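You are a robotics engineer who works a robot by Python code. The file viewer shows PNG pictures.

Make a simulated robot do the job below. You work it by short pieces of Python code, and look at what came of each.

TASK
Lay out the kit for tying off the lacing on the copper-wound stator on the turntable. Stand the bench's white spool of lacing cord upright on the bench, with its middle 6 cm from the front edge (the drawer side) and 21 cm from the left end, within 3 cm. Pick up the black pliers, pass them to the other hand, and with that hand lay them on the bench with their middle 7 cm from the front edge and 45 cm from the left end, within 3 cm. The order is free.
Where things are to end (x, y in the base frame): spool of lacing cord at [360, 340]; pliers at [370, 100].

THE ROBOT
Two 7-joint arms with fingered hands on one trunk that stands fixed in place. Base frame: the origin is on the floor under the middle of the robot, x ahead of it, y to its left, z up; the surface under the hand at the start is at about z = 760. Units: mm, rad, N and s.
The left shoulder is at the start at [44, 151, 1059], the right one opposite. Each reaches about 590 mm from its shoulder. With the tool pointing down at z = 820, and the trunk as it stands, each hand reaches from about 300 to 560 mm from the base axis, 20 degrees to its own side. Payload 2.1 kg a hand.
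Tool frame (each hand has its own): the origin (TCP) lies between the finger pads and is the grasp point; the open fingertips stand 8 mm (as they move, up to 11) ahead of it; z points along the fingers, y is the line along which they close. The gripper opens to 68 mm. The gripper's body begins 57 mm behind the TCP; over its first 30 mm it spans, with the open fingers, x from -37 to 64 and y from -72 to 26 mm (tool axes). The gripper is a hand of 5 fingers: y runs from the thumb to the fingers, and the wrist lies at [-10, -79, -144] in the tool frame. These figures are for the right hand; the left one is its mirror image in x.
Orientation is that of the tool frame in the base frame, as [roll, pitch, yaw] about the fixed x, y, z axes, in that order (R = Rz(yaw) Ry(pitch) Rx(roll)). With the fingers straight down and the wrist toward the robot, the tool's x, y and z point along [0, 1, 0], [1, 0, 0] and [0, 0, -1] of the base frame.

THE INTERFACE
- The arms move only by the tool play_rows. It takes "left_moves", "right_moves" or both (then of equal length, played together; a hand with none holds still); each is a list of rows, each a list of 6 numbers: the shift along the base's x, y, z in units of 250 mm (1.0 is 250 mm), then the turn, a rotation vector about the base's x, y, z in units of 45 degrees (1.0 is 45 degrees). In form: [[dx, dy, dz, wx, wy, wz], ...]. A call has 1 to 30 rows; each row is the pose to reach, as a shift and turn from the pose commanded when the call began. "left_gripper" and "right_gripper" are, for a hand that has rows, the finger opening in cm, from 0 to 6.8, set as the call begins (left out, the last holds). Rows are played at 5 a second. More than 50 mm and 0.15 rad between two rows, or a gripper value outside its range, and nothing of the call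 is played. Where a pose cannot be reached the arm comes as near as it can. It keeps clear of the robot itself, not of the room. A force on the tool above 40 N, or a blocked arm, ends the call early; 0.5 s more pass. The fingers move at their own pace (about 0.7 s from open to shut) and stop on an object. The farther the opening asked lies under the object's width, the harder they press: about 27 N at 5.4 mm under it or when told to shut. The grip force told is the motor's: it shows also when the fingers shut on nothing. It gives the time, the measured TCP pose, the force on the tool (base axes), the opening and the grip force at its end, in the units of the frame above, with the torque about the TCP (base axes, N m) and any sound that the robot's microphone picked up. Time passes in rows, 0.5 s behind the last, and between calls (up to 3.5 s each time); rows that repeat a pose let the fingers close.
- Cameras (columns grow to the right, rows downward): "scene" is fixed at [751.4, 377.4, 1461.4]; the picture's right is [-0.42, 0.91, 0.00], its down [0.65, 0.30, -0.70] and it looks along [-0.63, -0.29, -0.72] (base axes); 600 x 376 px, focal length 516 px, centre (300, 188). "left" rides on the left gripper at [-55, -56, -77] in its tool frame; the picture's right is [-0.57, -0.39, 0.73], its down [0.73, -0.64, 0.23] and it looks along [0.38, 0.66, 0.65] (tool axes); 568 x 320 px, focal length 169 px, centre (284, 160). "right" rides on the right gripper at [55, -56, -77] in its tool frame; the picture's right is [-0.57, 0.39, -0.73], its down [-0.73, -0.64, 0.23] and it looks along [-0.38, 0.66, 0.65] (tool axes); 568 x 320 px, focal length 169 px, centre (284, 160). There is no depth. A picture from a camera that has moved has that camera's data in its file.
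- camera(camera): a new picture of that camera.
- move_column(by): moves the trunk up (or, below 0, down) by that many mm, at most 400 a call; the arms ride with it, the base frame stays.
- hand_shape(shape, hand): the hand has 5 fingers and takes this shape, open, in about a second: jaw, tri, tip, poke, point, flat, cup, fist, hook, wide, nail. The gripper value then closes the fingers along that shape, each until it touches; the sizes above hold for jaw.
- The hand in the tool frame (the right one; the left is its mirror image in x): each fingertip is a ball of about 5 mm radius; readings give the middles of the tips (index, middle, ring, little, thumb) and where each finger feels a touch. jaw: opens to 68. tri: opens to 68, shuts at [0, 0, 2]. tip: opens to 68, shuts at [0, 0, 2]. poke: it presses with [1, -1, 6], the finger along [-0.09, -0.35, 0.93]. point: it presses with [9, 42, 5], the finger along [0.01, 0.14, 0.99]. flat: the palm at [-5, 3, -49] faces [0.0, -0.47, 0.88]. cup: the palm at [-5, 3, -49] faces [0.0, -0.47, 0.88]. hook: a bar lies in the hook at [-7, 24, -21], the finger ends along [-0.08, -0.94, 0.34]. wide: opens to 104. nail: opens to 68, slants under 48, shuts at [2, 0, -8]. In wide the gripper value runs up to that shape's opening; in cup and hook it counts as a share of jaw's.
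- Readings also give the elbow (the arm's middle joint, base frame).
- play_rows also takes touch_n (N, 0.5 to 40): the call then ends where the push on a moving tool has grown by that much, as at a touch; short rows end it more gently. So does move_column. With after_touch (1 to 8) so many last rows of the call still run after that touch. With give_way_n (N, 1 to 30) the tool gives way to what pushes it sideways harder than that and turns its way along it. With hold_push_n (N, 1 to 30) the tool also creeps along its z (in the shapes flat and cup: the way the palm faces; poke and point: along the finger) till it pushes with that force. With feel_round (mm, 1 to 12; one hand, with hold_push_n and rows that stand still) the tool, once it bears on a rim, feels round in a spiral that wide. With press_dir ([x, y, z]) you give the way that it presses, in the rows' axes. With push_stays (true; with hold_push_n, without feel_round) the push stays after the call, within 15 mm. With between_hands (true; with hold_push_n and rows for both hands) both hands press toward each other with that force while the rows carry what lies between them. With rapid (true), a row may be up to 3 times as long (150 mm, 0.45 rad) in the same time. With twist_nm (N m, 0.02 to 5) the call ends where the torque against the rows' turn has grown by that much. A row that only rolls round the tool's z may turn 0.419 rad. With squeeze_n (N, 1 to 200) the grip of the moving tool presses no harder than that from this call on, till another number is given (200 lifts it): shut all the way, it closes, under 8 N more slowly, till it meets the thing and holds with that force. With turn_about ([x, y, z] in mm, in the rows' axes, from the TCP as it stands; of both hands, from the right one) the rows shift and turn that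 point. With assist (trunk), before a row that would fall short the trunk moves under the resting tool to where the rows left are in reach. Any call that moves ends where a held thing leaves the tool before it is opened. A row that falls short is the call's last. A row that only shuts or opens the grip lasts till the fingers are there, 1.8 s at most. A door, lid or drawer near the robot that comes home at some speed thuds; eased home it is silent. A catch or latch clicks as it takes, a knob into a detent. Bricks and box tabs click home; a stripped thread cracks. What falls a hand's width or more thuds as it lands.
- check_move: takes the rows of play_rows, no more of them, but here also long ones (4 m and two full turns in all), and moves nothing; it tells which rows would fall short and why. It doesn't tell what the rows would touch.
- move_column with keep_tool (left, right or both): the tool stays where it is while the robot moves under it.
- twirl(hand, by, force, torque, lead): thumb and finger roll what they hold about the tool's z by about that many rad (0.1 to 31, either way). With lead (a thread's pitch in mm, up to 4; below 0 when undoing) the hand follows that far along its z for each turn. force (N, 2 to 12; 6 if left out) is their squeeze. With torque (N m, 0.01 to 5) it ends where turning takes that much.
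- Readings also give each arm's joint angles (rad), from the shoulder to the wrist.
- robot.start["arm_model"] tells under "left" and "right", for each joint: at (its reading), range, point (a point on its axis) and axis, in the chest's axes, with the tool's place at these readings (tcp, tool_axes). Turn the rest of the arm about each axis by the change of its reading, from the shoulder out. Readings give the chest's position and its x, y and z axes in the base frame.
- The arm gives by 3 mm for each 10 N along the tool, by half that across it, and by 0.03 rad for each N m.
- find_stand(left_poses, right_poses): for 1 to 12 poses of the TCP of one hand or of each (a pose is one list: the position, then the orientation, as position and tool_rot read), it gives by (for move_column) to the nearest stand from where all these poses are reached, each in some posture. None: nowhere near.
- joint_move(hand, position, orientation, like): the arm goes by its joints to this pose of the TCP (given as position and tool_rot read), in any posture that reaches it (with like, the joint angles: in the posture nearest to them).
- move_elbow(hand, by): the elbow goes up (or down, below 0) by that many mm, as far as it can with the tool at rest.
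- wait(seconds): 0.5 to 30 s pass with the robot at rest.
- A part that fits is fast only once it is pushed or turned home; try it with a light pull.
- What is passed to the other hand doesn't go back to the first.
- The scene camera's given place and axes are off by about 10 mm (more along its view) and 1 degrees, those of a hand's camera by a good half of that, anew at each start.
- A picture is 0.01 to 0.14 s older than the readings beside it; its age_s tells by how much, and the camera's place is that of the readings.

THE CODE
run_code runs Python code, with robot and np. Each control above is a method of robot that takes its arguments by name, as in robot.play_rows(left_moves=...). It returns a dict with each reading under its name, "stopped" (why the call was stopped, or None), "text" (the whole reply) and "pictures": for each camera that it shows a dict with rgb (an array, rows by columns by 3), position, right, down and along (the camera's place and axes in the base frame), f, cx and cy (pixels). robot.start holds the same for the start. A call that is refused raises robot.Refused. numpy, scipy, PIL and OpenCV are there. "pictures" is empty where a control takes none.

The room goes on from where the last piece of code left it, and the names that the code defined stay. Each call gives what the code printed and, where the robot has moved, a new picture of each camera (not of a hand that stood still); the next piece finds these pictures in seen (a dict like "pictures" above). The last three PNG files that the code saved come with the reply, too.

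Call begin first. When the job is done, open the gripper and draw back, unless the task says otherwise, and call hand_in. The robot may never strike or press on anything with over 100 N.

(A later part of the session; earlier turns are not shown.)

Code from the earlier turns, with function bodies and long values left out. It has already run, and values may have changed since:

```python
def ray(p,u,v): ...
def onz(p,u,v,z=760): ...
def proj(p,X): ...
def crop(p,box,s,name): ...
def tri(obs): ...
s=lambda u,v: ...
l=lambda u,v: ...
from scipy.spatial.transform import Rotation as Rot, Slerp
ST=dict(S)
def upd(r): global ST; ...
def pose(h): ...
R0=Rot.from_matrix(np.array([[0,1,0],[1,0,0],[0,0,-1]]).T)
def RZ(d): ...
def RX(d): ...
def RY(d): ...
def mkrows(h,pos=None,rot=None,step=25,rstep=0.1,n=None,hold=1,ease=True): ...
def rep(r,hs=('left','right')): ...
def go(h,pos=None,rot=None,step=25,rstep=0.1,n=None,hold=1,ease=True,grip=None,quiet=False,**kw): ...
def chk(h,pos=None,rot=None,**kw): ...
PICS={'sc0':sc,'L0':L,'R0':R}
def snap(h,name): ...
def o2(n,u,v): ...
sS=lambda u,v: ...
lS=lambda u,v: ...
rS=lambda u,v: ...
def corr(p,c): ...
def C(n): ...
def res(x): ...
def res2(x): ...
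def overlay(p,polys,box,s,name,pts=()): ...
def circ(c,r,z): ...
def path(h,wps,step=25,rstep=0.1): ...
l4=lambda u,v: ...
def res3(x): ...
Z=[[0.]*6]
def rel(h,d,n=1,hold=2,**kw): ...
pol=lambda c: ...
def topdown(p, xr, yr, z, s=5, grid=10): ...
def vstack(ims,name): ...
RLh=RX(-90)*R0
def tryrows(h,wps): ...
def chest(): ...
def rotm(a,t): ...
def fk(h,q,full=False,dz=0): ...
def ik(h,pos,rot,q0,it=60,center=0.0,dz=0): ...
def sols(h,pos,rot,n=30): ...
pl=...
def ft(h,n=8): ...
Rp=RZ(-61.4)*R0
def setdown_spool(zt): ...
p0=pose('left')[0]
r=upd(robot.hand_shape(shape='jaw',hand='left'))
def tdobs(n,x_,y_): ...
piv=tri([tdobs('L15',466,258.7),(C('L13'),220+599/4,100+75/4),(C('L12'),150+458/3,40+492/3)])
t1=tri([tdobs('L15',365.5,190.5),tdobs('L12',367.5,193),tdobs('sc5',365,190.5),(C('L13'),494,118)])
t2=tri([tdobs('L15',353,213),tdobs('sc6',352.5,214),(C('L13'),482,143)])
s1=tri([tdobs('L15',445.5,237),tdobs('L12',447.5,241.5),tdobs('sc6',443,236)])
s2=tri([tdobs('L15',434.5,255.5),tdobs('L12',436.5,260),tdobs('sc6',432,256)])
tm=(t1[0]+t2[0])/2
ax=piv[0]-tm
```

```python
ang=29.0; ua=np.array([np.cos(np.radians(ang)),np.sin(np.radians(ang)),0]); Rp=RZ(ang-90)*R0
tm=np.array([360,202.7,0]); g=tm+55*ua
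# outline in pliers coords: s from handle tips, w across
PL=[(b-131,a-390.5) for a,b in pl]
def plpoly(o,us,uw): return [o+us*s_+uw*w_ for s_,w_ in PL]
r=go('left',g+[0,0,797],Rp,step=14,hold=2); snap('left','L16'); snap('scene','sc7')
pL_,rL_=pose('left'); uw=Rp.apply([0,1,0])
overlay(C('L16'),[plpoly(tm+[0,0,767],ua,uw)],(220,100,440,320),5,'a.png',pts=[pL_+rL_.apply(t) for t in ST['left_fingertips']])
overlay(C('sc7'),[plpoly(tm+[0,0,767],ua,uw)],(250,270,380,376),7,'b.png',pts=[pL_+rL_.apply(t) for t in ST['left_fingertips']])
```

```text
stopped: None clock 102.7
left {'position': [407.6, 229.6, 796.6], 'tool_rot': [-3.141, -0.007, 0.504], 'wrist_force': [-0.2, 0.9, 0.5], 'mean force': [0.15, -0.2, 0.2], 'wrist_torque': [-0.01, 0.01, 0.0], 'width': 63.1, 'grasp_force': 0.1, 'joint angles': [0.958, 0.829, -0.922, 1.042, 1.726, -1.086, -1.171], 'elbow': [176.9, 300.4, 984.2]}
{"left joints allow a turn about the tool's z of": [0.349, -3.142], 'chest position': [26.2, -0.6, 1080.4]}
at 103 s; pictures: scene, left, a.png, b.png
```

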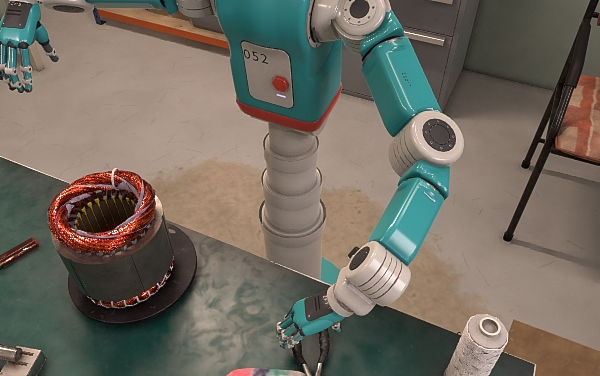

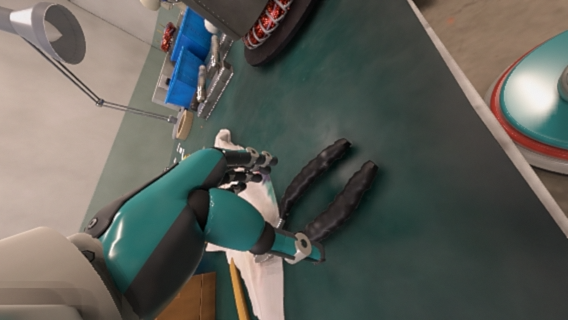

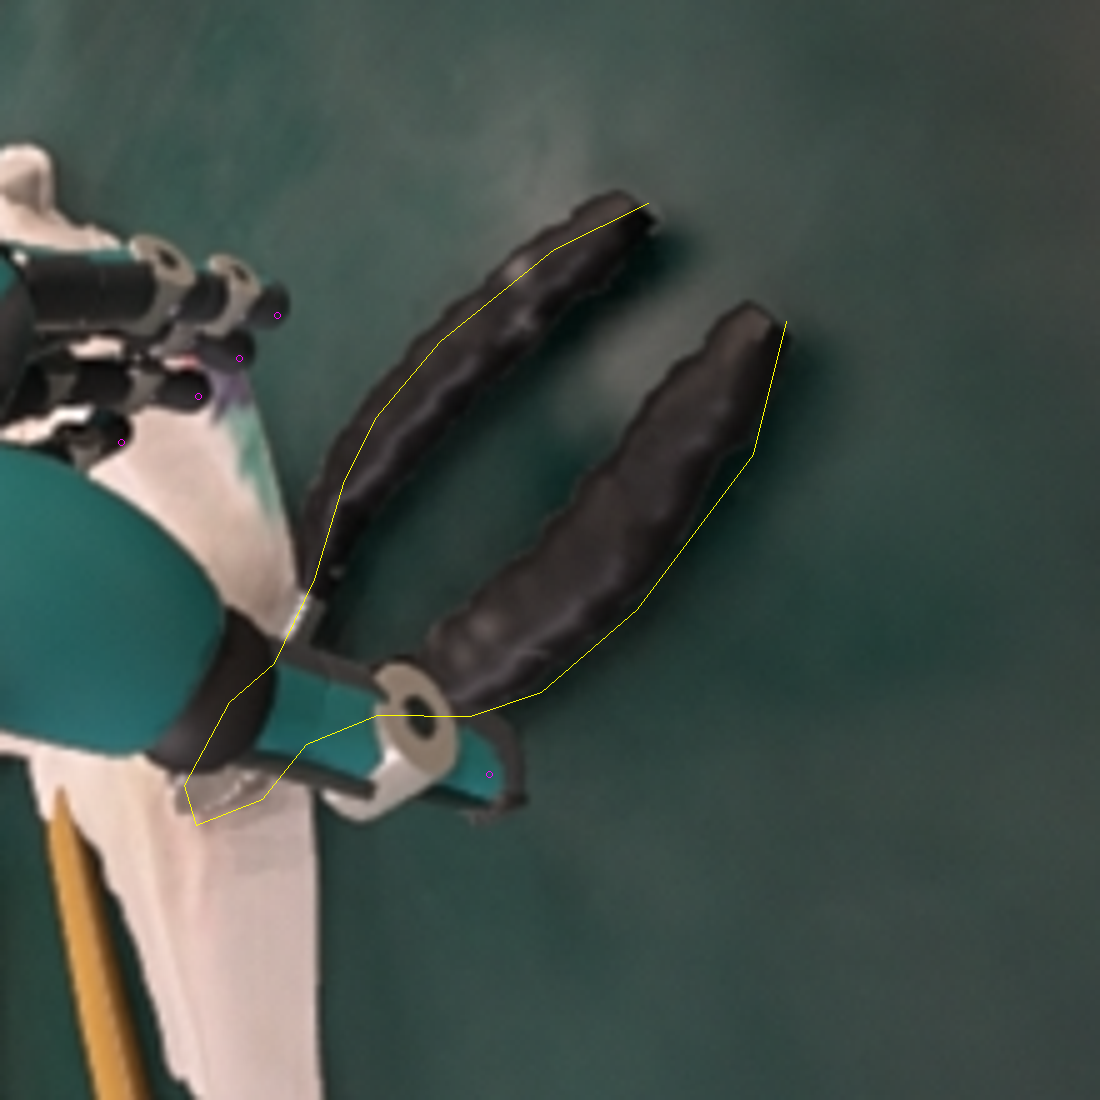

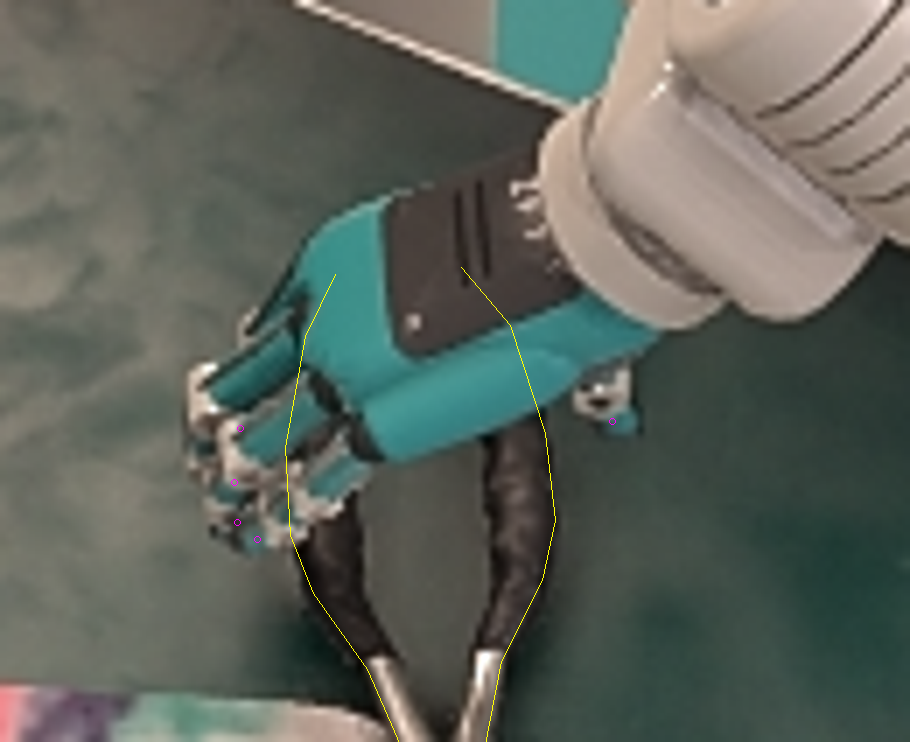

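```python
r=go('left',g+uw*0.8+[0,0,778],Rp,step=7,hold=1,touch_n=3)
if r['stopped'] is None:
    r=rel('left',[0,0,-13],n=9,hold=0,touch_n=3); rep(r,('left',))
print(ST['left_fingertips'])
```

```text
stopped: None clock 104.0
left {'position': [407.0, 227.5, 779.5], 'tool_rot': [-3.139, 0.005, 0.503], 'wrist_force': [0.2, 0.7, 0.0], 'wrist_torque': [-0.03, -0.02, -0.01], 'width': 63.1, 'grasp_force': 0.1, 'joint angles': [0.942, 0.775, -0.916, 0.946, 1.731, -1.075, -1.237], 'elbow': [178.3, 289.2, 979.7]}
{"left joints allow a turn about the tool's z of": [0.175, -2.967], 'chest position': [26.3, -0.7, 1080.4]}
stopped: stopped in row 9 (left hand): the force on the tool changed by as much as was asked; the commanded pose now lies on the row's line, as far along as the tool got clock 106.6
left {'position': [409.7, 228.8, 767.8], 'tool_rot': [-3.141, 0.005, 0.503], 'wrist_force': [-0.1, -0.1, 0.8], 'wrist_torque': [-0.04, -0.03, 0.02], 'width': 62.8, 'grasp_force': 0.1, 'touch': [None, [6.3, 41.1, 7.5], None, None, None], 'joint angles': [0.937, 0.731, -0.909, 0.86, 1.737, -1.068, -1.3], 'elbow': [180.1, 283.8, 974.6]}
{"left joints allow a turn about the tool's z of": [0.175, -2.967], 'chest position': [26.2, -0.7, 1080.3], 'stopped in row 9 (left hand)': "the force on the tool changed by as much as was asked; the commanded pose now lies on the row's line, as far along as the tool got"}
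[[-3.7, 37.4, 2.5], [7.0, 39.2, 1.9], [18.2, 38.8, 0.4], [27.5, 36.3, -11.3], [0.3, -38.1, 0.9]]
at 107 s; pictures: scene, left
```

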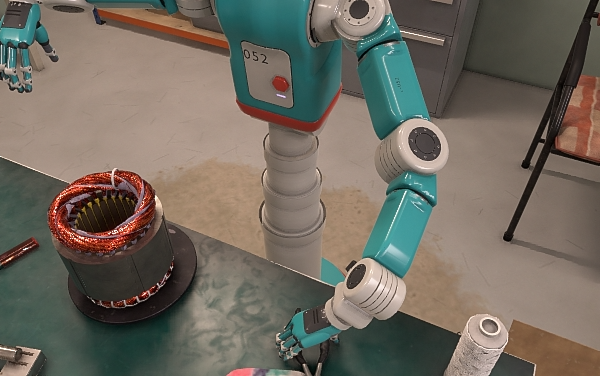

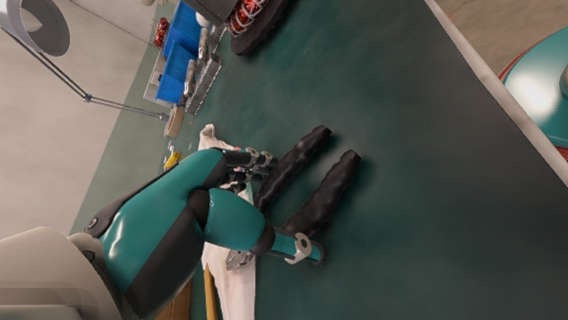

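```python
r=rel('left',[0,0,1.2],hold=1)
r=upd(robot.play_rows(left_moves=Z*5,left_gripper=0,squeeze_n=6)); rep(r,('left',)); print(ST['left_fingertips'])
r=upd(robot.play_rows(left_moves=Z*4,left_gripper=0,squeeze_n=22)); rep(r,('left',)); print(ST['left_fingertips'])
p=snap('left','L17'); crop(p,(200,100,420,320),5,'a.png')
```

```text
stopped: None clock 108.7
left {'position': [410.0, 229.3, 767.3], 'tool_rot': [-3.139, 0.005, 0.503], 'wrist_force': [-0.2, 0.6, -0.3], 'mean force': [0.11, -0.11, 0.35], 'wrist_torque': [-0.05, -0.01, 0.01], 'width': 54.1, 'grasp_force': 5.7, 'touch': [[-3.4, 26.1, 2.5], [6.8, 25.6, 1.8], [17.3, 23.5, 0.6], None, [-0.6, -29.6, 0.1]], 'joint angles': [0.941, 0.73, -0.909, 0.855, 1.735, -1.072, -1.302], 'elbow': [185.0, 279.7, 974.9]}
{"left joints allow a turn about the tool's z of": [0.175, -2.967], 'chest position': [26.2, -0.5, 1080.4]}
[[-4.5, 29.6, 2.8], [7.2, 30.2, 1.6], [18.0, 27.5, 0.0], [28.3, 24.9, -8.0], [-0.1, -32.8, 2.0]]
stopped: None clock 109.6
left {'position': [409.9, 229.0, 767.2], 'tool_rot': [-3.139, 0.005, 0.503], 'wrist_force': [-0.1, 0.6, -0.9], 'mean force': [-0.56, 0.69, 0.28], 'wrist_torque': [-0.01, 0.04, -0.03], 'width': 51.5, 'grasp_force': 22.1, 'touch': [[-2.6, 27.6, 1.7], [7.9, 27.9, 2.0], [18.7, 23.8, 0.9], None, [-1.3, -28.6, -0.6]], 'joint angles': [0.941, 0.73, -0.909, 0.855, 1.735, -1.072, -1.302], 'elbow': [185.1, 281.0, 972.1]}
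{"left joints allow a turn about the tool's z of": [0.175, -2.967], 'chest position': [26.1, -0.6, 1080.4]}
[[-3.2, 30.1, 3.0], [8.3, 29.0, 1.8], [18.9, 27.2, 0.1], [28.3, 24.9, -8.0], [-1.5, -31.0, 2.1]]
at 110 s; pictures: scene, left, a.png
```

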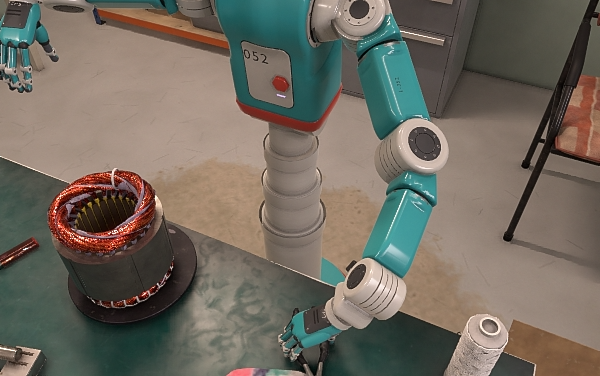

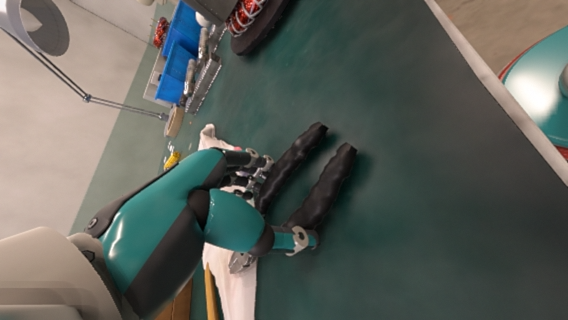

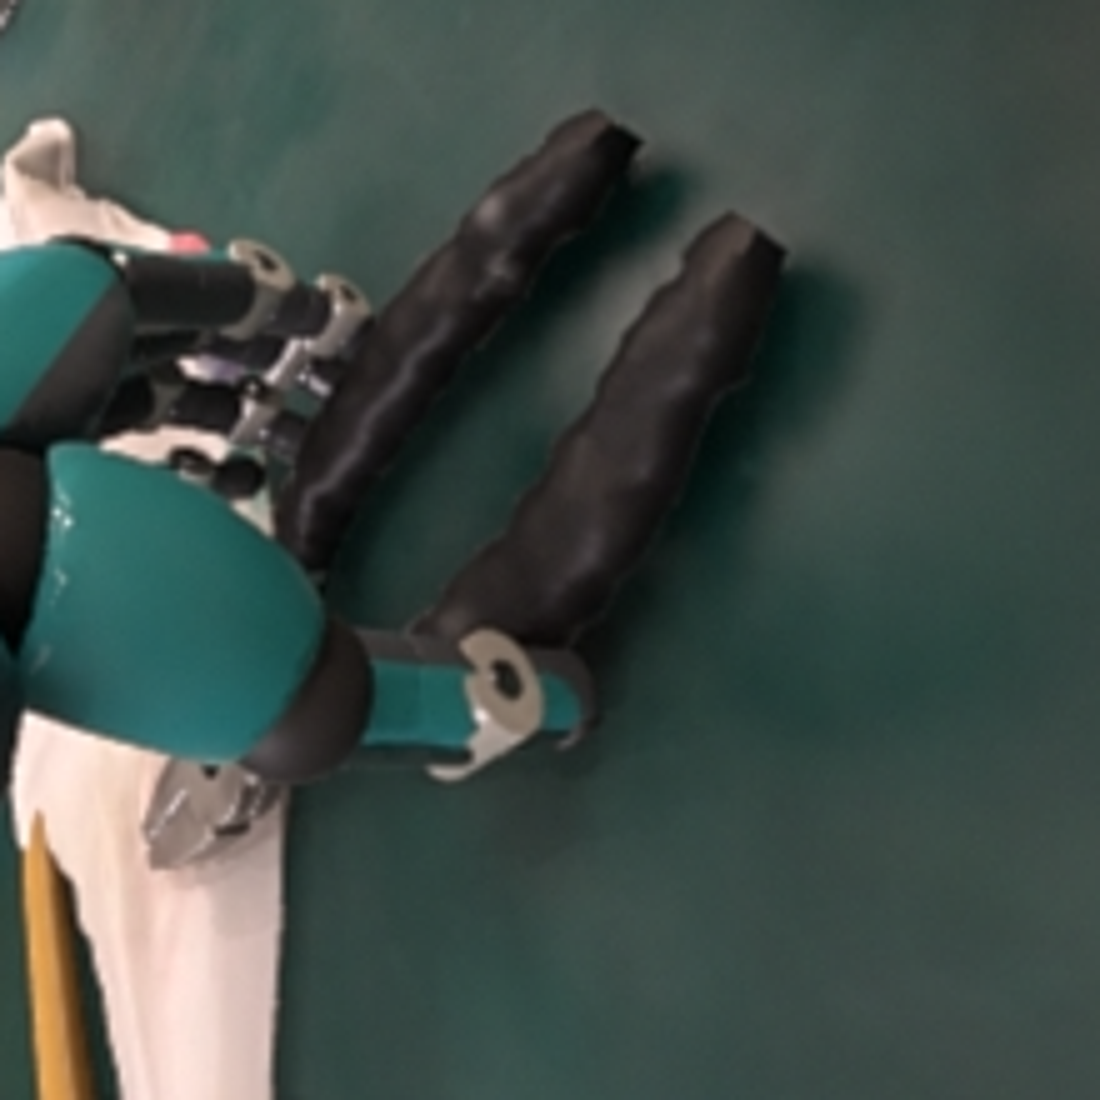

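```python
r=rel('left',[0,0,30],n=7,hold=2); rep(r,('left',))
p=snap('left','L18'); crop(p,(200,100,420,320),5,'a.png')
Fm,Tm,Te=ft('left',16); print(Fm,Tm,Te, 'torque about tool y',pose('left')[1].inv().apply(Tm))
p=snap('left','L19'); crop(p,(200,100,420,320),5,'b.png')
```

```text
stopped: None clock 111.6
left {'position': [408.5, 228.2, 798.1], 'tool_rot': [-3.139, 0.005, 0.503], 'wrist_force': [-0.1, -0.3, -2.8], 'mean force': [0.14, 0.03, -1.85], 'wrist_torque': [0.0, 0.0, -0.02], 'width': 52.1, 'grasp_force': 22.3, 'touch': [[-4.3, 28.1, 2.0], [6.2, 26.9, 2.4], [18.5, 25.2, 1.0], None, [1.0, -28.4, -0.2]], 'joint angles': [0.958, 0.819, -0.904, 1.03, 1.716, -1.107, -1.168], 'elbow': [174.1, 296.9, 984.2]}
{"left joints allow a turn about the tool's z of": [0.349, -3.142], 'chest position': [26.5, -0.5, 1080.3]}
[-0.062  0.014 -1.841] [-0.021  0.009 -0.01 ] [0.004 0.006 0.004] torque about tool y [-0.014 -0.018  0.01 ]
at 120 s; pictures: scene, left, a.png, b.png
```

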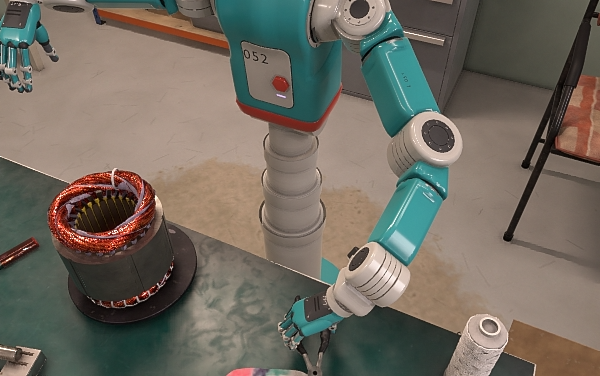

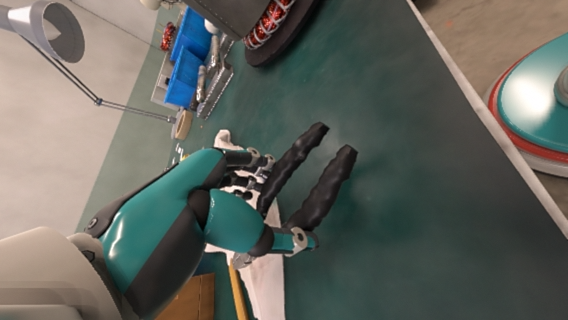

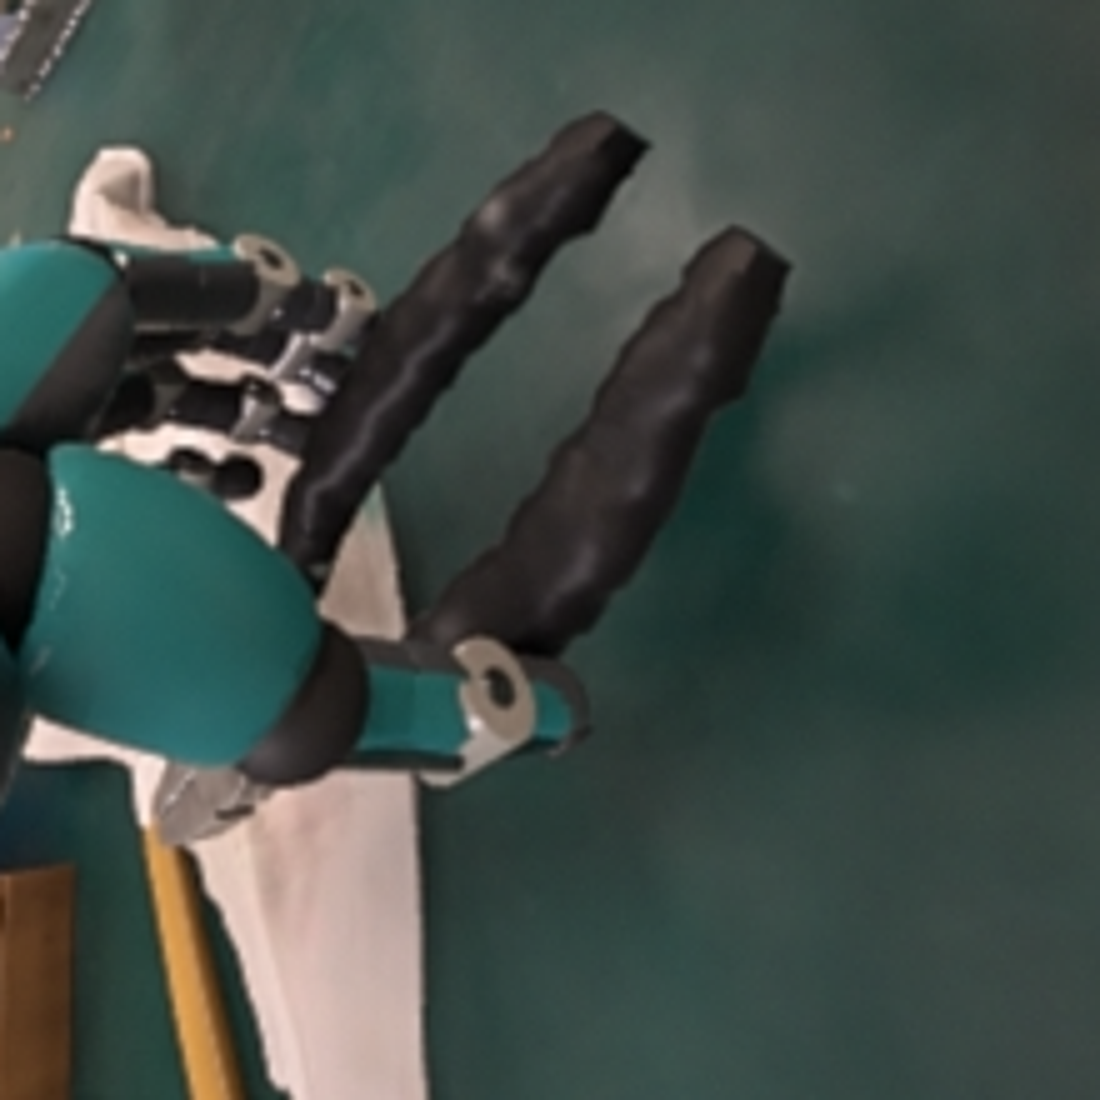

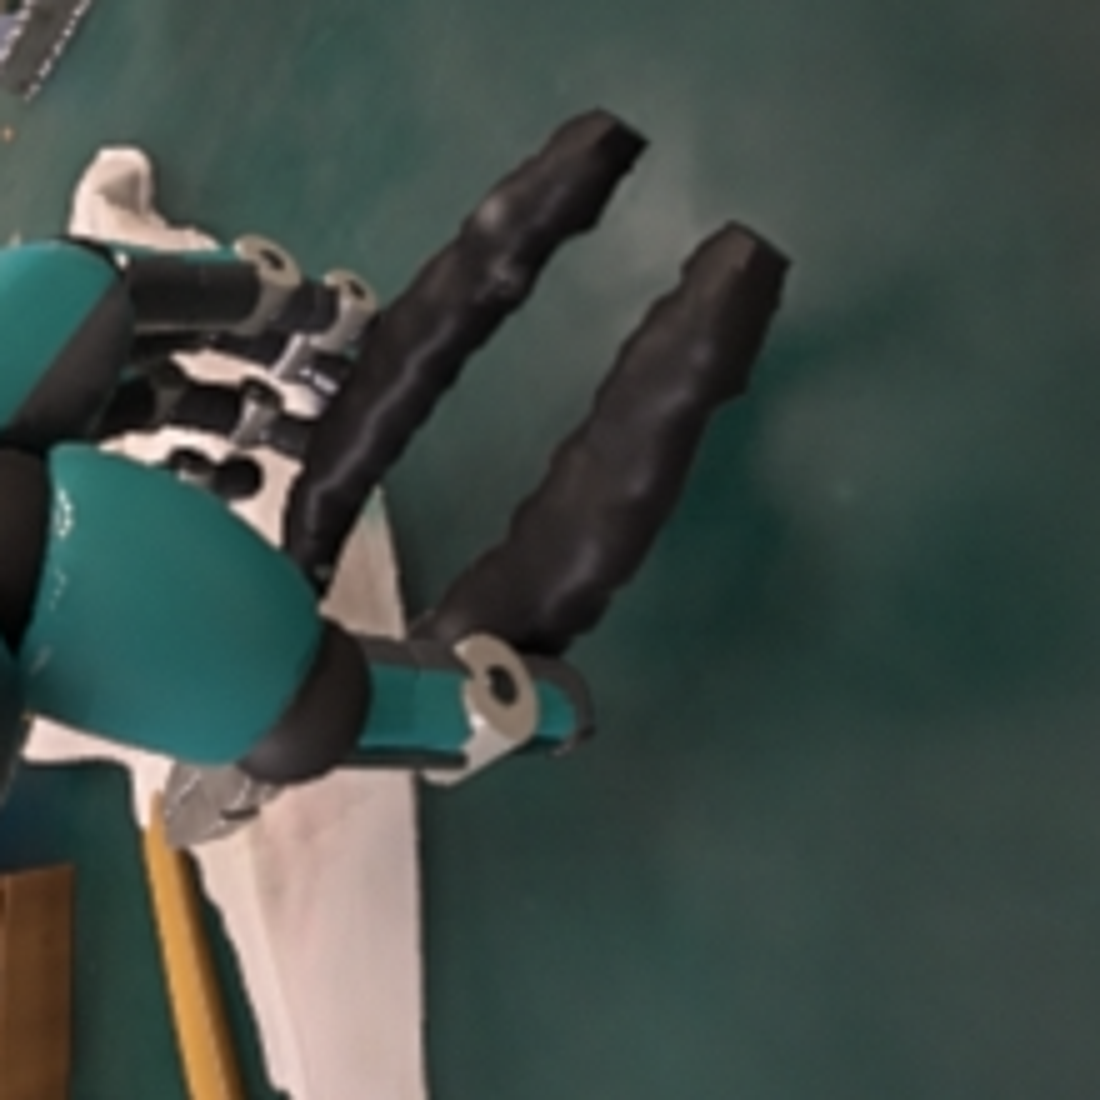

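```python
r=go('left',[395,215,900],None,step=14,hold=1)
def track(h,q,wps,n=6):
    p,Rm=fk(h,q);ra=Rot.from_matrix(Rm);pa=p;mg=9;em=0
    for pb,rb in wps:
        w=(rb*ra.inv()).as_rotvec();pb=np.array(pb,float)
        for t in np.arange(1,n+1)/n:
            q,e,m=ik(h,pa+(pb-pa)*t,Rot.from_rotvec(w*t)*ra,q,it=16,center=0.25);mg=min(mg,m);em=max(em,e)
        pa,ra=pb,rb
    return q,mg,em
FL=RX(180)
qL0=np.array(ST['left_joint angles']);
qRp=ik('right',[360,70,900],RZ(45)*R0,[1.08,-0.1,-1.46,1.2,0.3,-1.32,1.38],center=0.3)[0]
qRp2=ik('right',[360,70,900],RZ(45)*R0,[1.38,-0.1,-1.94,1.2,-2.37,1.16,-1.49],center=0.3)[0]
print(qRp,qRp2)
import time;t0=time.time();out=[]
Hp=np.array([370,70,1040.])
for c_ in (-120,-90,-60,60,90,120):
  for b_ in (-30,0,30):
    for a_ in (-25,0,25):
        RLc=RZ(a_)*RX(b_)*RY(c_)*RLh; RRc=RLc*FL
        ql,ml,el=track('left',qL0,[(Hp,RLc)])
        if el>0.02: continue
        best=None
        for qq in (qRp,qRp2):
            qr,mr,er=track('right',qq,[(Hp+RLc.apply([-21,0,2]),RRc)])
            if er<0.02 and (best is None or mr>best[1]): best=(qr,mr)
        if best is None: continue
        out.append((min(ml,best[1]),c_,b_,a_,ml,best[1],ql,best[0],RLc))
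out.sort(key=lambda o:-o[0]);print(time.time()-t0)
np.set_printoptions(precision=2)
for o in out[:14]:
    pl_=fk('left',o[6],True)[2];pr_=fk('right',o[7],True)[2]
    print(o[1:4],round(o[4],2),round(o[5],2),'qL',o[6],'qR',o[7],'\n     Lel',pl_[3].round(),'Lwr',pl_[5].round(),'Rel',pr_[3].round(),'Rwr',pr_[5].round(),'nose',o[8].apply([1,0,0]))
```

```text
stopped: None clock 122.2
left {'position': [395.1, 213.9, 902.6], 'tool_rot': [-3.139, 0.005, 0.503], 'wrist_force': [-0.5, -0.6, -2.8], 'wrist_torque': [-0.04, 0.0, 0.05], 'width': 50.8, 'grasp_force': 22.3, 'touch': [[-3.0, 28.5, 2.4], [6.6, 26.6, 2.8], [16.4, 25.0, 1.1], None, [-0.2, -29.7, -0.9]], 'joint angles': [1.096, 1.0, -0.848, 1.433, 1.695, -1.278, -0.799], 'elbow': [162.5, 324.9, 1020.1]}
{"left joints allow a turn about the tool's z of": [1.047, -3.665], 'chest position': [26.4, -0.4, 1080.3]}
[ 1.4    0.267 -1.405  1.705  0.938 -1.173  0.67 ] [ 1.752  0.252 -1.823  1.705 -2.023  0.859 -2.251]
8.643115758895874
(-120, 30, 25) 0.74 0.67 qL [ 0.76  0.52 -0.13  1.69  2.04 -1.26 -1.31] qR [ 0.93  0.3  -0.67  1.49  2.01 -1.11  1.62] 
     Lel [180. 255. 945.] Lwr [ 348.  232. 1057.] Rel [ 213. -202.  949.] Rwr [ 374.  -97. 1013.] nose [0.89 0.14 0.43]
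(-90, 30, 0) 0.58 0.67 qL [ 0.86  0.44 -0.15  1.43  2.13 -1.43 -1.01] qR [ 1.26  0.61 -1.21  1.77 -0.82  0.58 -1.05] 
     Lel [198. 238. 953.] Lwr [ 380.  234. 1043.] Rel [ 222. -260. 1009.] Rwr [ 339.  -96. 1036.] nose [1. 0. 0.]
(-60, 0, 0) 0.56 0.56 qL [ 0.51  0.16  0.13  1.64  2.09 -1.14 -0.6 ] qR [ 1.71  0.45 -1.43  1.41 -0.69  1.16 -0.45] 
     Lel [152. 186. 892.] Lwr [339. 214. 966.] Rel [ 250. -225. 1091.] Rwr [ 383.  -76. 1124.] nose [ 0.87  0.   -0.5 ]
(-120, 0, 25) 0.55 0.69 qL [ 0.6   0.15  0.16  1.55  2.16 -1.4  -1.71] qR [ 1.51  0.52 -1.26  1.55 -1.05  0.99 -1.42] 
     Lel [167. 185. 902.] Lwr [353. 221. 976.] Rel [ 242. -242. 1053.] Rwr [ 371.  -90. 1093.] nose [0.78 0.37 0.5 ]
(-90, 0, 0) 0.5 0.68 qL [ 0.7   0.11  0.16  1.31  2.24 -1.51 -1.18] qR [ 1.65  0.56 -1.36  1.74 -1.16  0.92 -0.49] 
     Lel [186. 176. 915.] Lwr [380. 214. 961.] Rel [ 240. -249. 1079.] Rwr [ 339.  -76. 1119.] nose [ 1.  0. -0.]
(-90, 0, 25) 0.49 0.59 qL [ 0.42  0.08  0.17  1.77  2.09 -1.07 -1.26] qR [ 1.69  0.37 -1.41  1.23 -0.77  1.35 -1.17] 
     Lel [134. 171. 881.] Lwr [318. 205. 961.] Rel [ 255. -209. 1087.] Rwr [ 404.  -75. 1119.] nose [ 0.91  0.42 -0.  ]
(-60, 30, 0) 0.75 0.45 qL [ 0.71  0.59 -0.17  1.74  1.97 -1.06 -0.41] qR [ 1.36  0.51 -1.27  1.46 -0.42  1.   -0.96] 
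     Lel [169. 266. 943.] Lwr [ 339.  231. 1048.] Rel [ 237. -239. 1025.] Rwr [ 383.  -98. 1040.] nose [ 0.87  0.25 -0.43]
(90, 0, 0) 0.44 0.54 qL [ 1.43  0.91 -1.05  1.62  2.16 -1.32  2.24] qR [ 1.43  0.32 -1.73  1.09 -2.3  -1.19 -2.36] 
     Lel [ 192.  308. 1056.] Lwr [ 360.  214. 1119.] Rel [ 251. -197. 1024.] Rwr [401. -76. 961.] nose [-1.  0. -0.]
(-90, 30, 25) 0.58 0.44 qL [ 0.58  0.63 -0.14  1.94  1.89 -0.85 -0.76] qR [ 1.37  0.38 -1.24  1.18 -0.5   1.28 -1.43] 
     Lel [147. 274. 932.] Lwr [ 310.  223. 1043.] Rel [ 247. -212. 1025.] Rwr [ 412.  -93. 1036.] nose [0.91 0.42 0.  ]
(60, -30, 0) 0.43 0.43 qL [ 0.63  0.78 -0.35  1.84  2.08 -0.9   1.73] qR [ 1.26  0.03 -0.51  0.9   2.1  -1.46 -1.64] 
     Lel [145. 296. 952.] Lwr [ 322.  226. 1023.] Rel [ 252. -148. 1012.] Rwr [ 436.  -83. 1067.] nose [-0.87 -0.25 -0.43]
(60, 0, -25) 0.41 0.53 qL [ 1.34  0.78 -0.9   1.41  2.16 -1.44  1.47] qR [ 1.18  0.49 -1.25  1.48  0.38  0.75  0.31] 
     Lel [ 207.  288. 1039.] Lwr [ 387.  221. 1104.] Rel [ 226. -235.  990.] Rwr [369. -90. 987.] nose [-0.78  0.37 -0.5 ]
(60, 30, -25) 0.51 0.4 qL [ 1.69  0.78 -1.2   1.55  1.89 -1.49  1.59] qR [ 0.85 -0.   -0.62  0.98 -0.13  1.35  0.34] 
     Lel [ 213.  286. 1092.] Lwr [ 366.  174. 1167.] Rel [ 206. -138.  933.] Rwr [388. -48. 921.] nose [-0.68  0.59 -0.43]
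(60, 0, 0) 0.61 0.39 qL [ 1.18  1.01 -0.83  1.88  1.88 -1.02  2.01] qR [ 1.53  0.14 -1.83  0.7  -2.44 -1.55 -2.55] 
     Lel [ 166.  324. 1033.] Lwr [ 322.  214. 1104.] Rel [ 259. -158. 1041.] Rwr [436. -76. 987.] nose [-0.87  0.   -0.5 ]
(-60, 30, -25) 0.43 0.3 qL [ 1.04  0.44 -0.3   1.17  2.2  -1.58 -0.67] qR [ 1.37  0.67 -1.38  1.94 -0.81  0.24 -0.53] 
     Lel [219. 234. 980.] Lwr [ 410.  229. 1048.] Rel [ 222. -270. 1028.] Rwr [ 310.  -88. 1040.] nose [ 0.89 -0.14 -0.43]
at 122 s; pictures: scene, left
```

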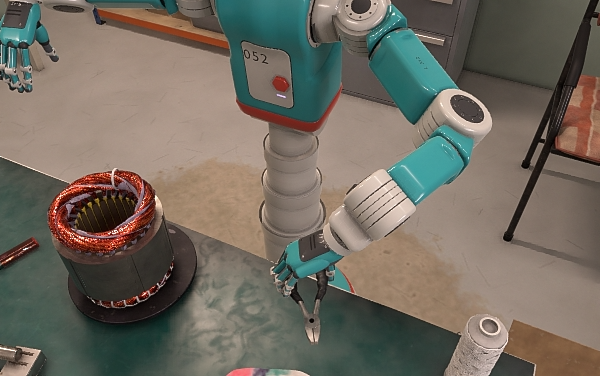

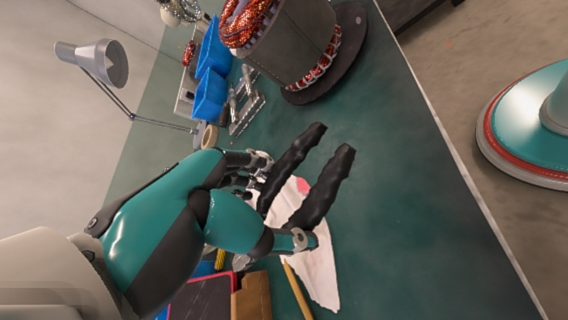

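```python
RLc=RY(-72)*RLh; RRc=RLc*FL; Hp=np.array([370,90,1020.])
print(RLc.as_matrix().T)
tryrows('left',[([385,180,980],Rot.from_rotvec(0.3*(RLc*pose('left')[1].inv()).as_rotvec())*pose('left')[1]),(Hp,RLc),(Hp+[0,110,0],RLc)])
Rr=Hp+RLc.apply([-21,0,2])
tryrows('right',[(Rr+[0,-130,40],RRc),(Rr+[0,-40,0],RRc),(Rr,RRc)])
```

```text
[[ 0.95  0.   -0.31]
 [ 0.31 -0.    0.95]
 [ 0.   -1.   -0.  ]]
left every row is in reach
left fingertips at the last pose, as now bent (base frame): [[376.0, 198.0, 1046.0], [386.0, 198.0, 1043.0], [396.0, 200.0, 1038.0], [405.0, 209.0, 1032.0], [361.0, 199.0, 988.0]]
right every row is in reach
right fingertips at the last pose, as now bent (base frame): [[341.0, 90.0, 989.0], [331.0, 91.0, 991.0], [320.0, 88.0, 995.0], [311.0, 76.0, 1000.0], [361.0, 89.0, 1063.0]]
at 122 s; pictures: scene
```

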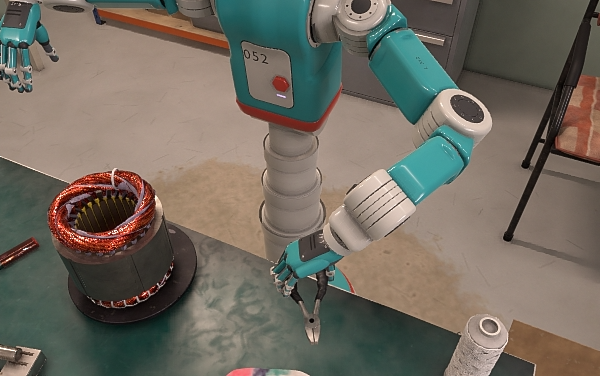

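```python
Hp=np.array([385,90,1020.])
rm=Rot.from_rotvec(0.35*(RLc*pose('left')[1].inv()).as_rotvec())*pose('left')[1]
r=go('left',[390,180,980],rm,step=15,rstep=0.08,hold=0)
if r['stopped'] is None: r=go('left',Hp,RLc,step=15,rstep=0.08,hold=2)
p=snap('left','L20'); crop(p,(200,100,420,320),5,'a.png')
```

```text
stopped: None clock 124.5
left {'position': [390.6, 180.8, 978.7], 'tool_rot': [2.62, 0.2, 0.397], 'wrist_force': [0.2, 0.1, -2.0], 'wrist_torque': [0.03, 0.01, -0.02], 'width': 51.0, 'grasp_force': 22.0, 'touch': [[-4.8, 27.6, 2.0], [6.4, 26.8, 2.1], [19.0, 23.9, 1.2], None, [0.3, -30.3, -1.3]], 'joint angles': [1.028, 1.005, -0.644, 1.368, 2.206, -1.271, -0.909], 'elbow': [158.5, 325.9, 1018.3]}
{"left joints allow a turn about the tool's z of": [0.873, -3.665], 'chest position': [26.4, -0.3, 1080.1]}
stopped: None clock 128.6
left {'position': [384.7, 90.4, 1019.4], 'tool_rot': [1.573, 0.32, 0.007], 'wrist_force': [1.1, 0.2, -2.1], 'mean force': [0.11, -0.37, -1.97], 'wrist_torque': [-0.04, -0.01, 0.01], 'width': 51.3, 'grasp_force': 21.8, 'touch': [[-4.2, 26.4, 2.2], [6.8, 26.9, 2.4], [18.2, 23.7, 1.2], None, [1.4, -29.9, -1.2]], 'joint angles': [0.604, 0.344, -0.068, 1.347, 2.477, -1.236, -1.077], 'elbow': [164.9, 224.2, 912.8]}
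{"left joints allow a turn about the tool's z of": [0.873, -3.84], 'chest position': [26.1, -0.8, 1081.6]}
at 129 s; pictures: scene, left, a.png
```

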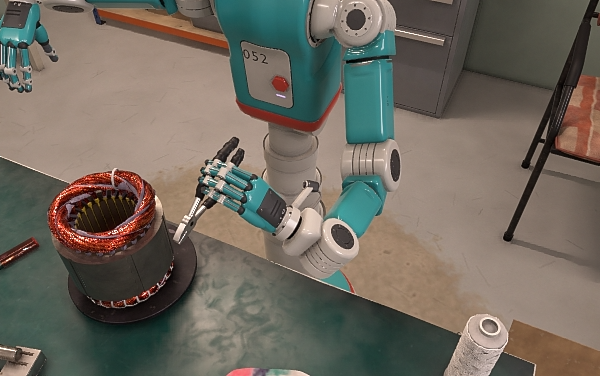

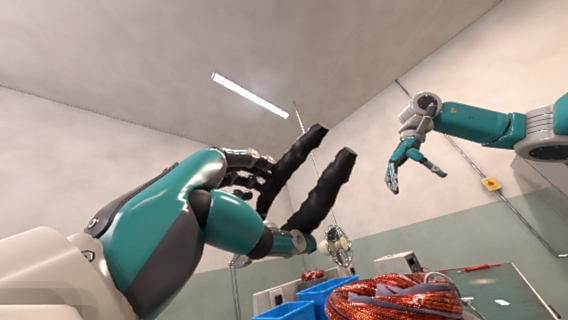

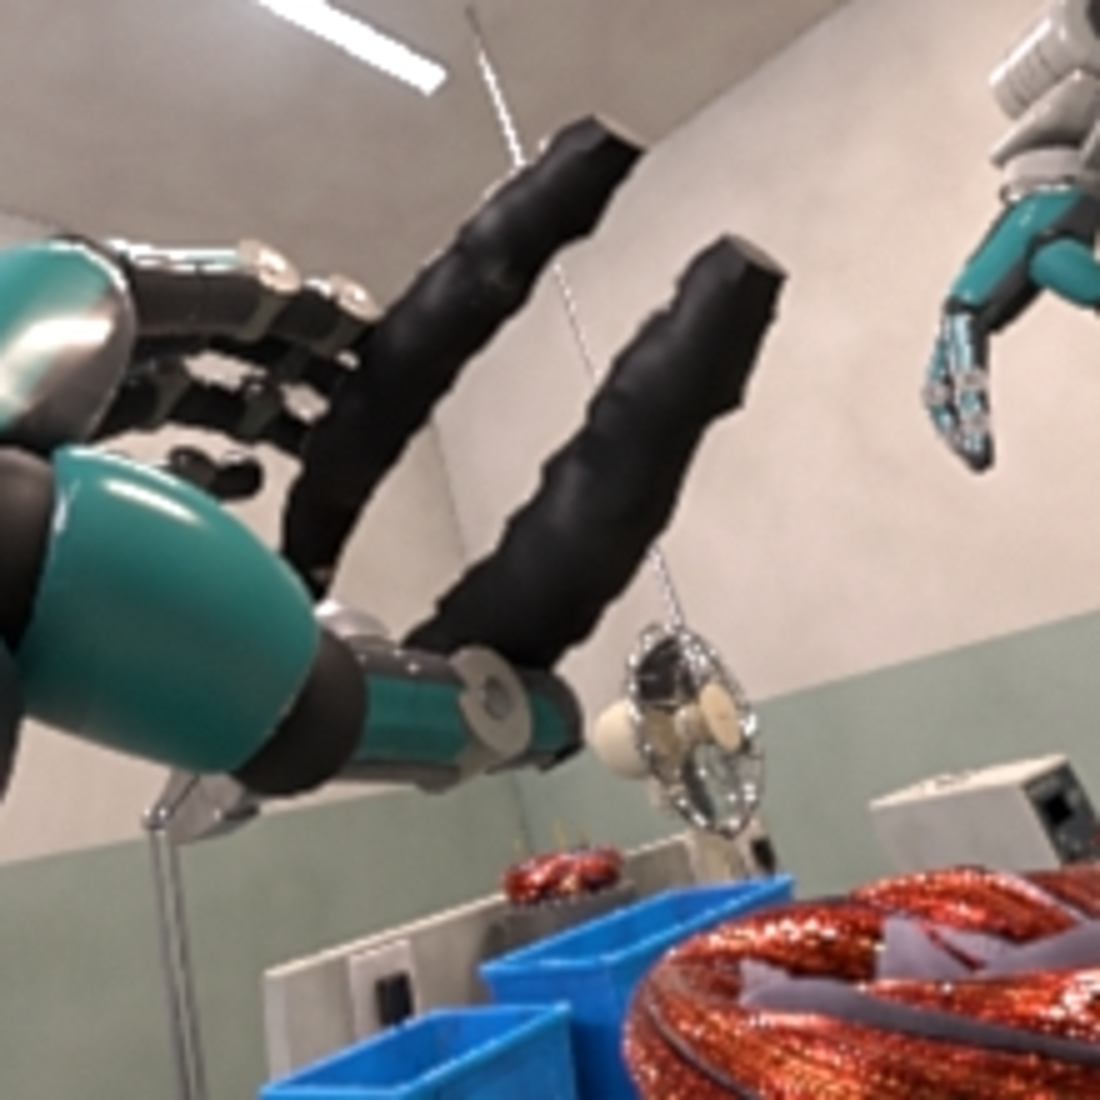

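```python
pL_,rL_=pose('left'); RRc=rL_*FL
Rr=pL_+rL_.apply([-21,0,2])
tryrows('right',[([360,-60,1075],RRc),(Rr+[0,-70,0],RRc),(Rr,RRc)])
r=go('right',[360,-60,1075],RRc,step=20,rstep=0.11,hold=0,grip=6.8)
if r['stopped'] is None: r=go('right',Rr+rL_.apply([0,0,65]),RRc,step=14,hold=2)
p=snap('right','R4'); snap('left','L21'); snap('scene','sc8')
crop(p,(120,60,400,300),4,'a.png'); crop(PICS['L21'],(200,40,500,320),4,'b.png'); crop(PICS['sc8'],(110,90,310,260),6,'c.png')
```

```text
right every row is in reach
right fingertips at the last pose, as now bent (base frame): [[357.0, 91.0, 988.0], [346.0, 92.0, 991.0], [336.0, 89.0, 994.0], [327.0, 77.0, 999.0], [377.0, 90.0, 1063.0]]
Traceback (most recent call last):
  File "code37", line 5, in <module>
    r=go('right',[360,-60,1075],RRc,step=20,rstep=0.11,hold=0,grip=6.8)
  File "code3", line 34, in go
    r=upd(robot.play_rows(**a,**kw))
          ~~~~~~~~~~~~~~~^^^^^^^^^^
Refused: the rows must be a list of 1 to 30 entries
at 129 s; pictures: scene
```

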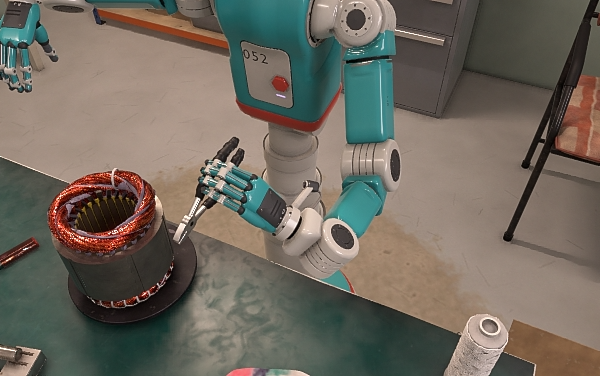

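```python
p0,r0=pose('right');w=(RRc*r0.inv()).as_rotvec();pe=np.array([360,-60,1075.])
for t in np.linspace(0,1,6):
    rr=Rot.from_rotvec(w*t)*r0;pp=p0+(pe-p0)*t;print(pp+rr.apply([-10,-79,-144]),pp+rr.apply([55,-56,-77]))
r=go('right',(p0+pe)/2,Rot.from_rotvec(w/2)*r0,step=20,rstep=0.11,hold=0,grip=6.8)
if r['stopped'] is None: r=go('right',pe,RRc,step=20,rstep=0.11,hold=0)
if r['stopped'] is None: r=go('right',Rr+rL_.apply([0,0,65]),RRc,step=14,hold=2)
p=snap('right','R4'); snap('left','L21'); snap('scene','sc8')
crop(p,(120,60,400,300),4,'a.png'); crop(PICS['L21'],(200,40,500,320),4,'b.png'); crop(PICS['sc8'],(110,90,310,260),6,'c.png')
```

```text
[ 266.31 -252.22 1204.15] [ 271.6  -183.02 1137.63]
[ 308.5  -228.47 1219.04] [ 317.54 -150.8  1163.12]
[ 347.33 -217.57 1219.11] [ 365.64 -135.35 1172.76]
[ 374.56 -214.49 1205.02] [ 405.45 -132.73 1164.97]
[ 384.69 -212.35 1180.8 ] [ 428.51 -135.94 1142.26]
[ 376.27 -204.06 1152.83] [ 430.31 -136.63 1110.69]
stopped: None clock 132.7
right {'position': [350.1, -138.5, 1068.3], 'tool_rot': [-2.278, -0.251, 0.851], 'wrist_force': [0.2, 0.6, 0.5], 'wrist_torque': [0.0, -0.01, -0.01], 'width': 67.8, 'grasp_force': 0.1, 'joint angles': [1.648, 0.764, -0.871, 1.449, -1.393, 2.026, -1.651], 'elbow': [213.8, -291.3, 1093.8]}
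{"right joints allow a turn about the tool's z of": [0.873, -1.396], 'chest position': [27.9, -1.0, 1080.3]}
stopped: None clock 136.4
right {'position': [361.1, -61.9, 1073.5], 'tool_rot': [-1.566, 0.322, 0.01], 'wrist_force': [0.1, 0.1, -0.9], 'wrist_torque': [-0.02, -0.02, 0.04], 'width': 67.8, 'grasp_force': 0.1, 'joint angles': [1.407, 0.737, -0.799, 1.497, -0.97, 1.623, -0.524], 'elbow': [217.9, -284.2, 1050.1]}
{"right joints allow a turn about the tool's z of": [4.363, -1.92], 'chest position': [27.9, -0.9, 1080.3]}
stopped: None clock 138.8
right {'position': [364.8, 24.3, 1025.9], 'tool_rot': [-1.566, 0.321, 0.002], 'wrist_force': [0.4, 0.1, -0.2], 'mean force': [0.06, -0.3, -0.19], 'wrist_torque': [-0.04, 0.0, 0.04], 'width': 67.8, 'grasp_force': 0.0, 'joint angles': [1.325, 0.531, -0.922, 1.555, -1.157, 1.381, -0.459], 'elbow': [234.6, -242.1, 1026.1]}
{"right joints allow a turn about the tool's z of": [6.283, -4.538], 'chest position': [27.4, 0.2, 1081.7]}
at 139 s; pictures: scene, right, a.png, b.png, c.png
```

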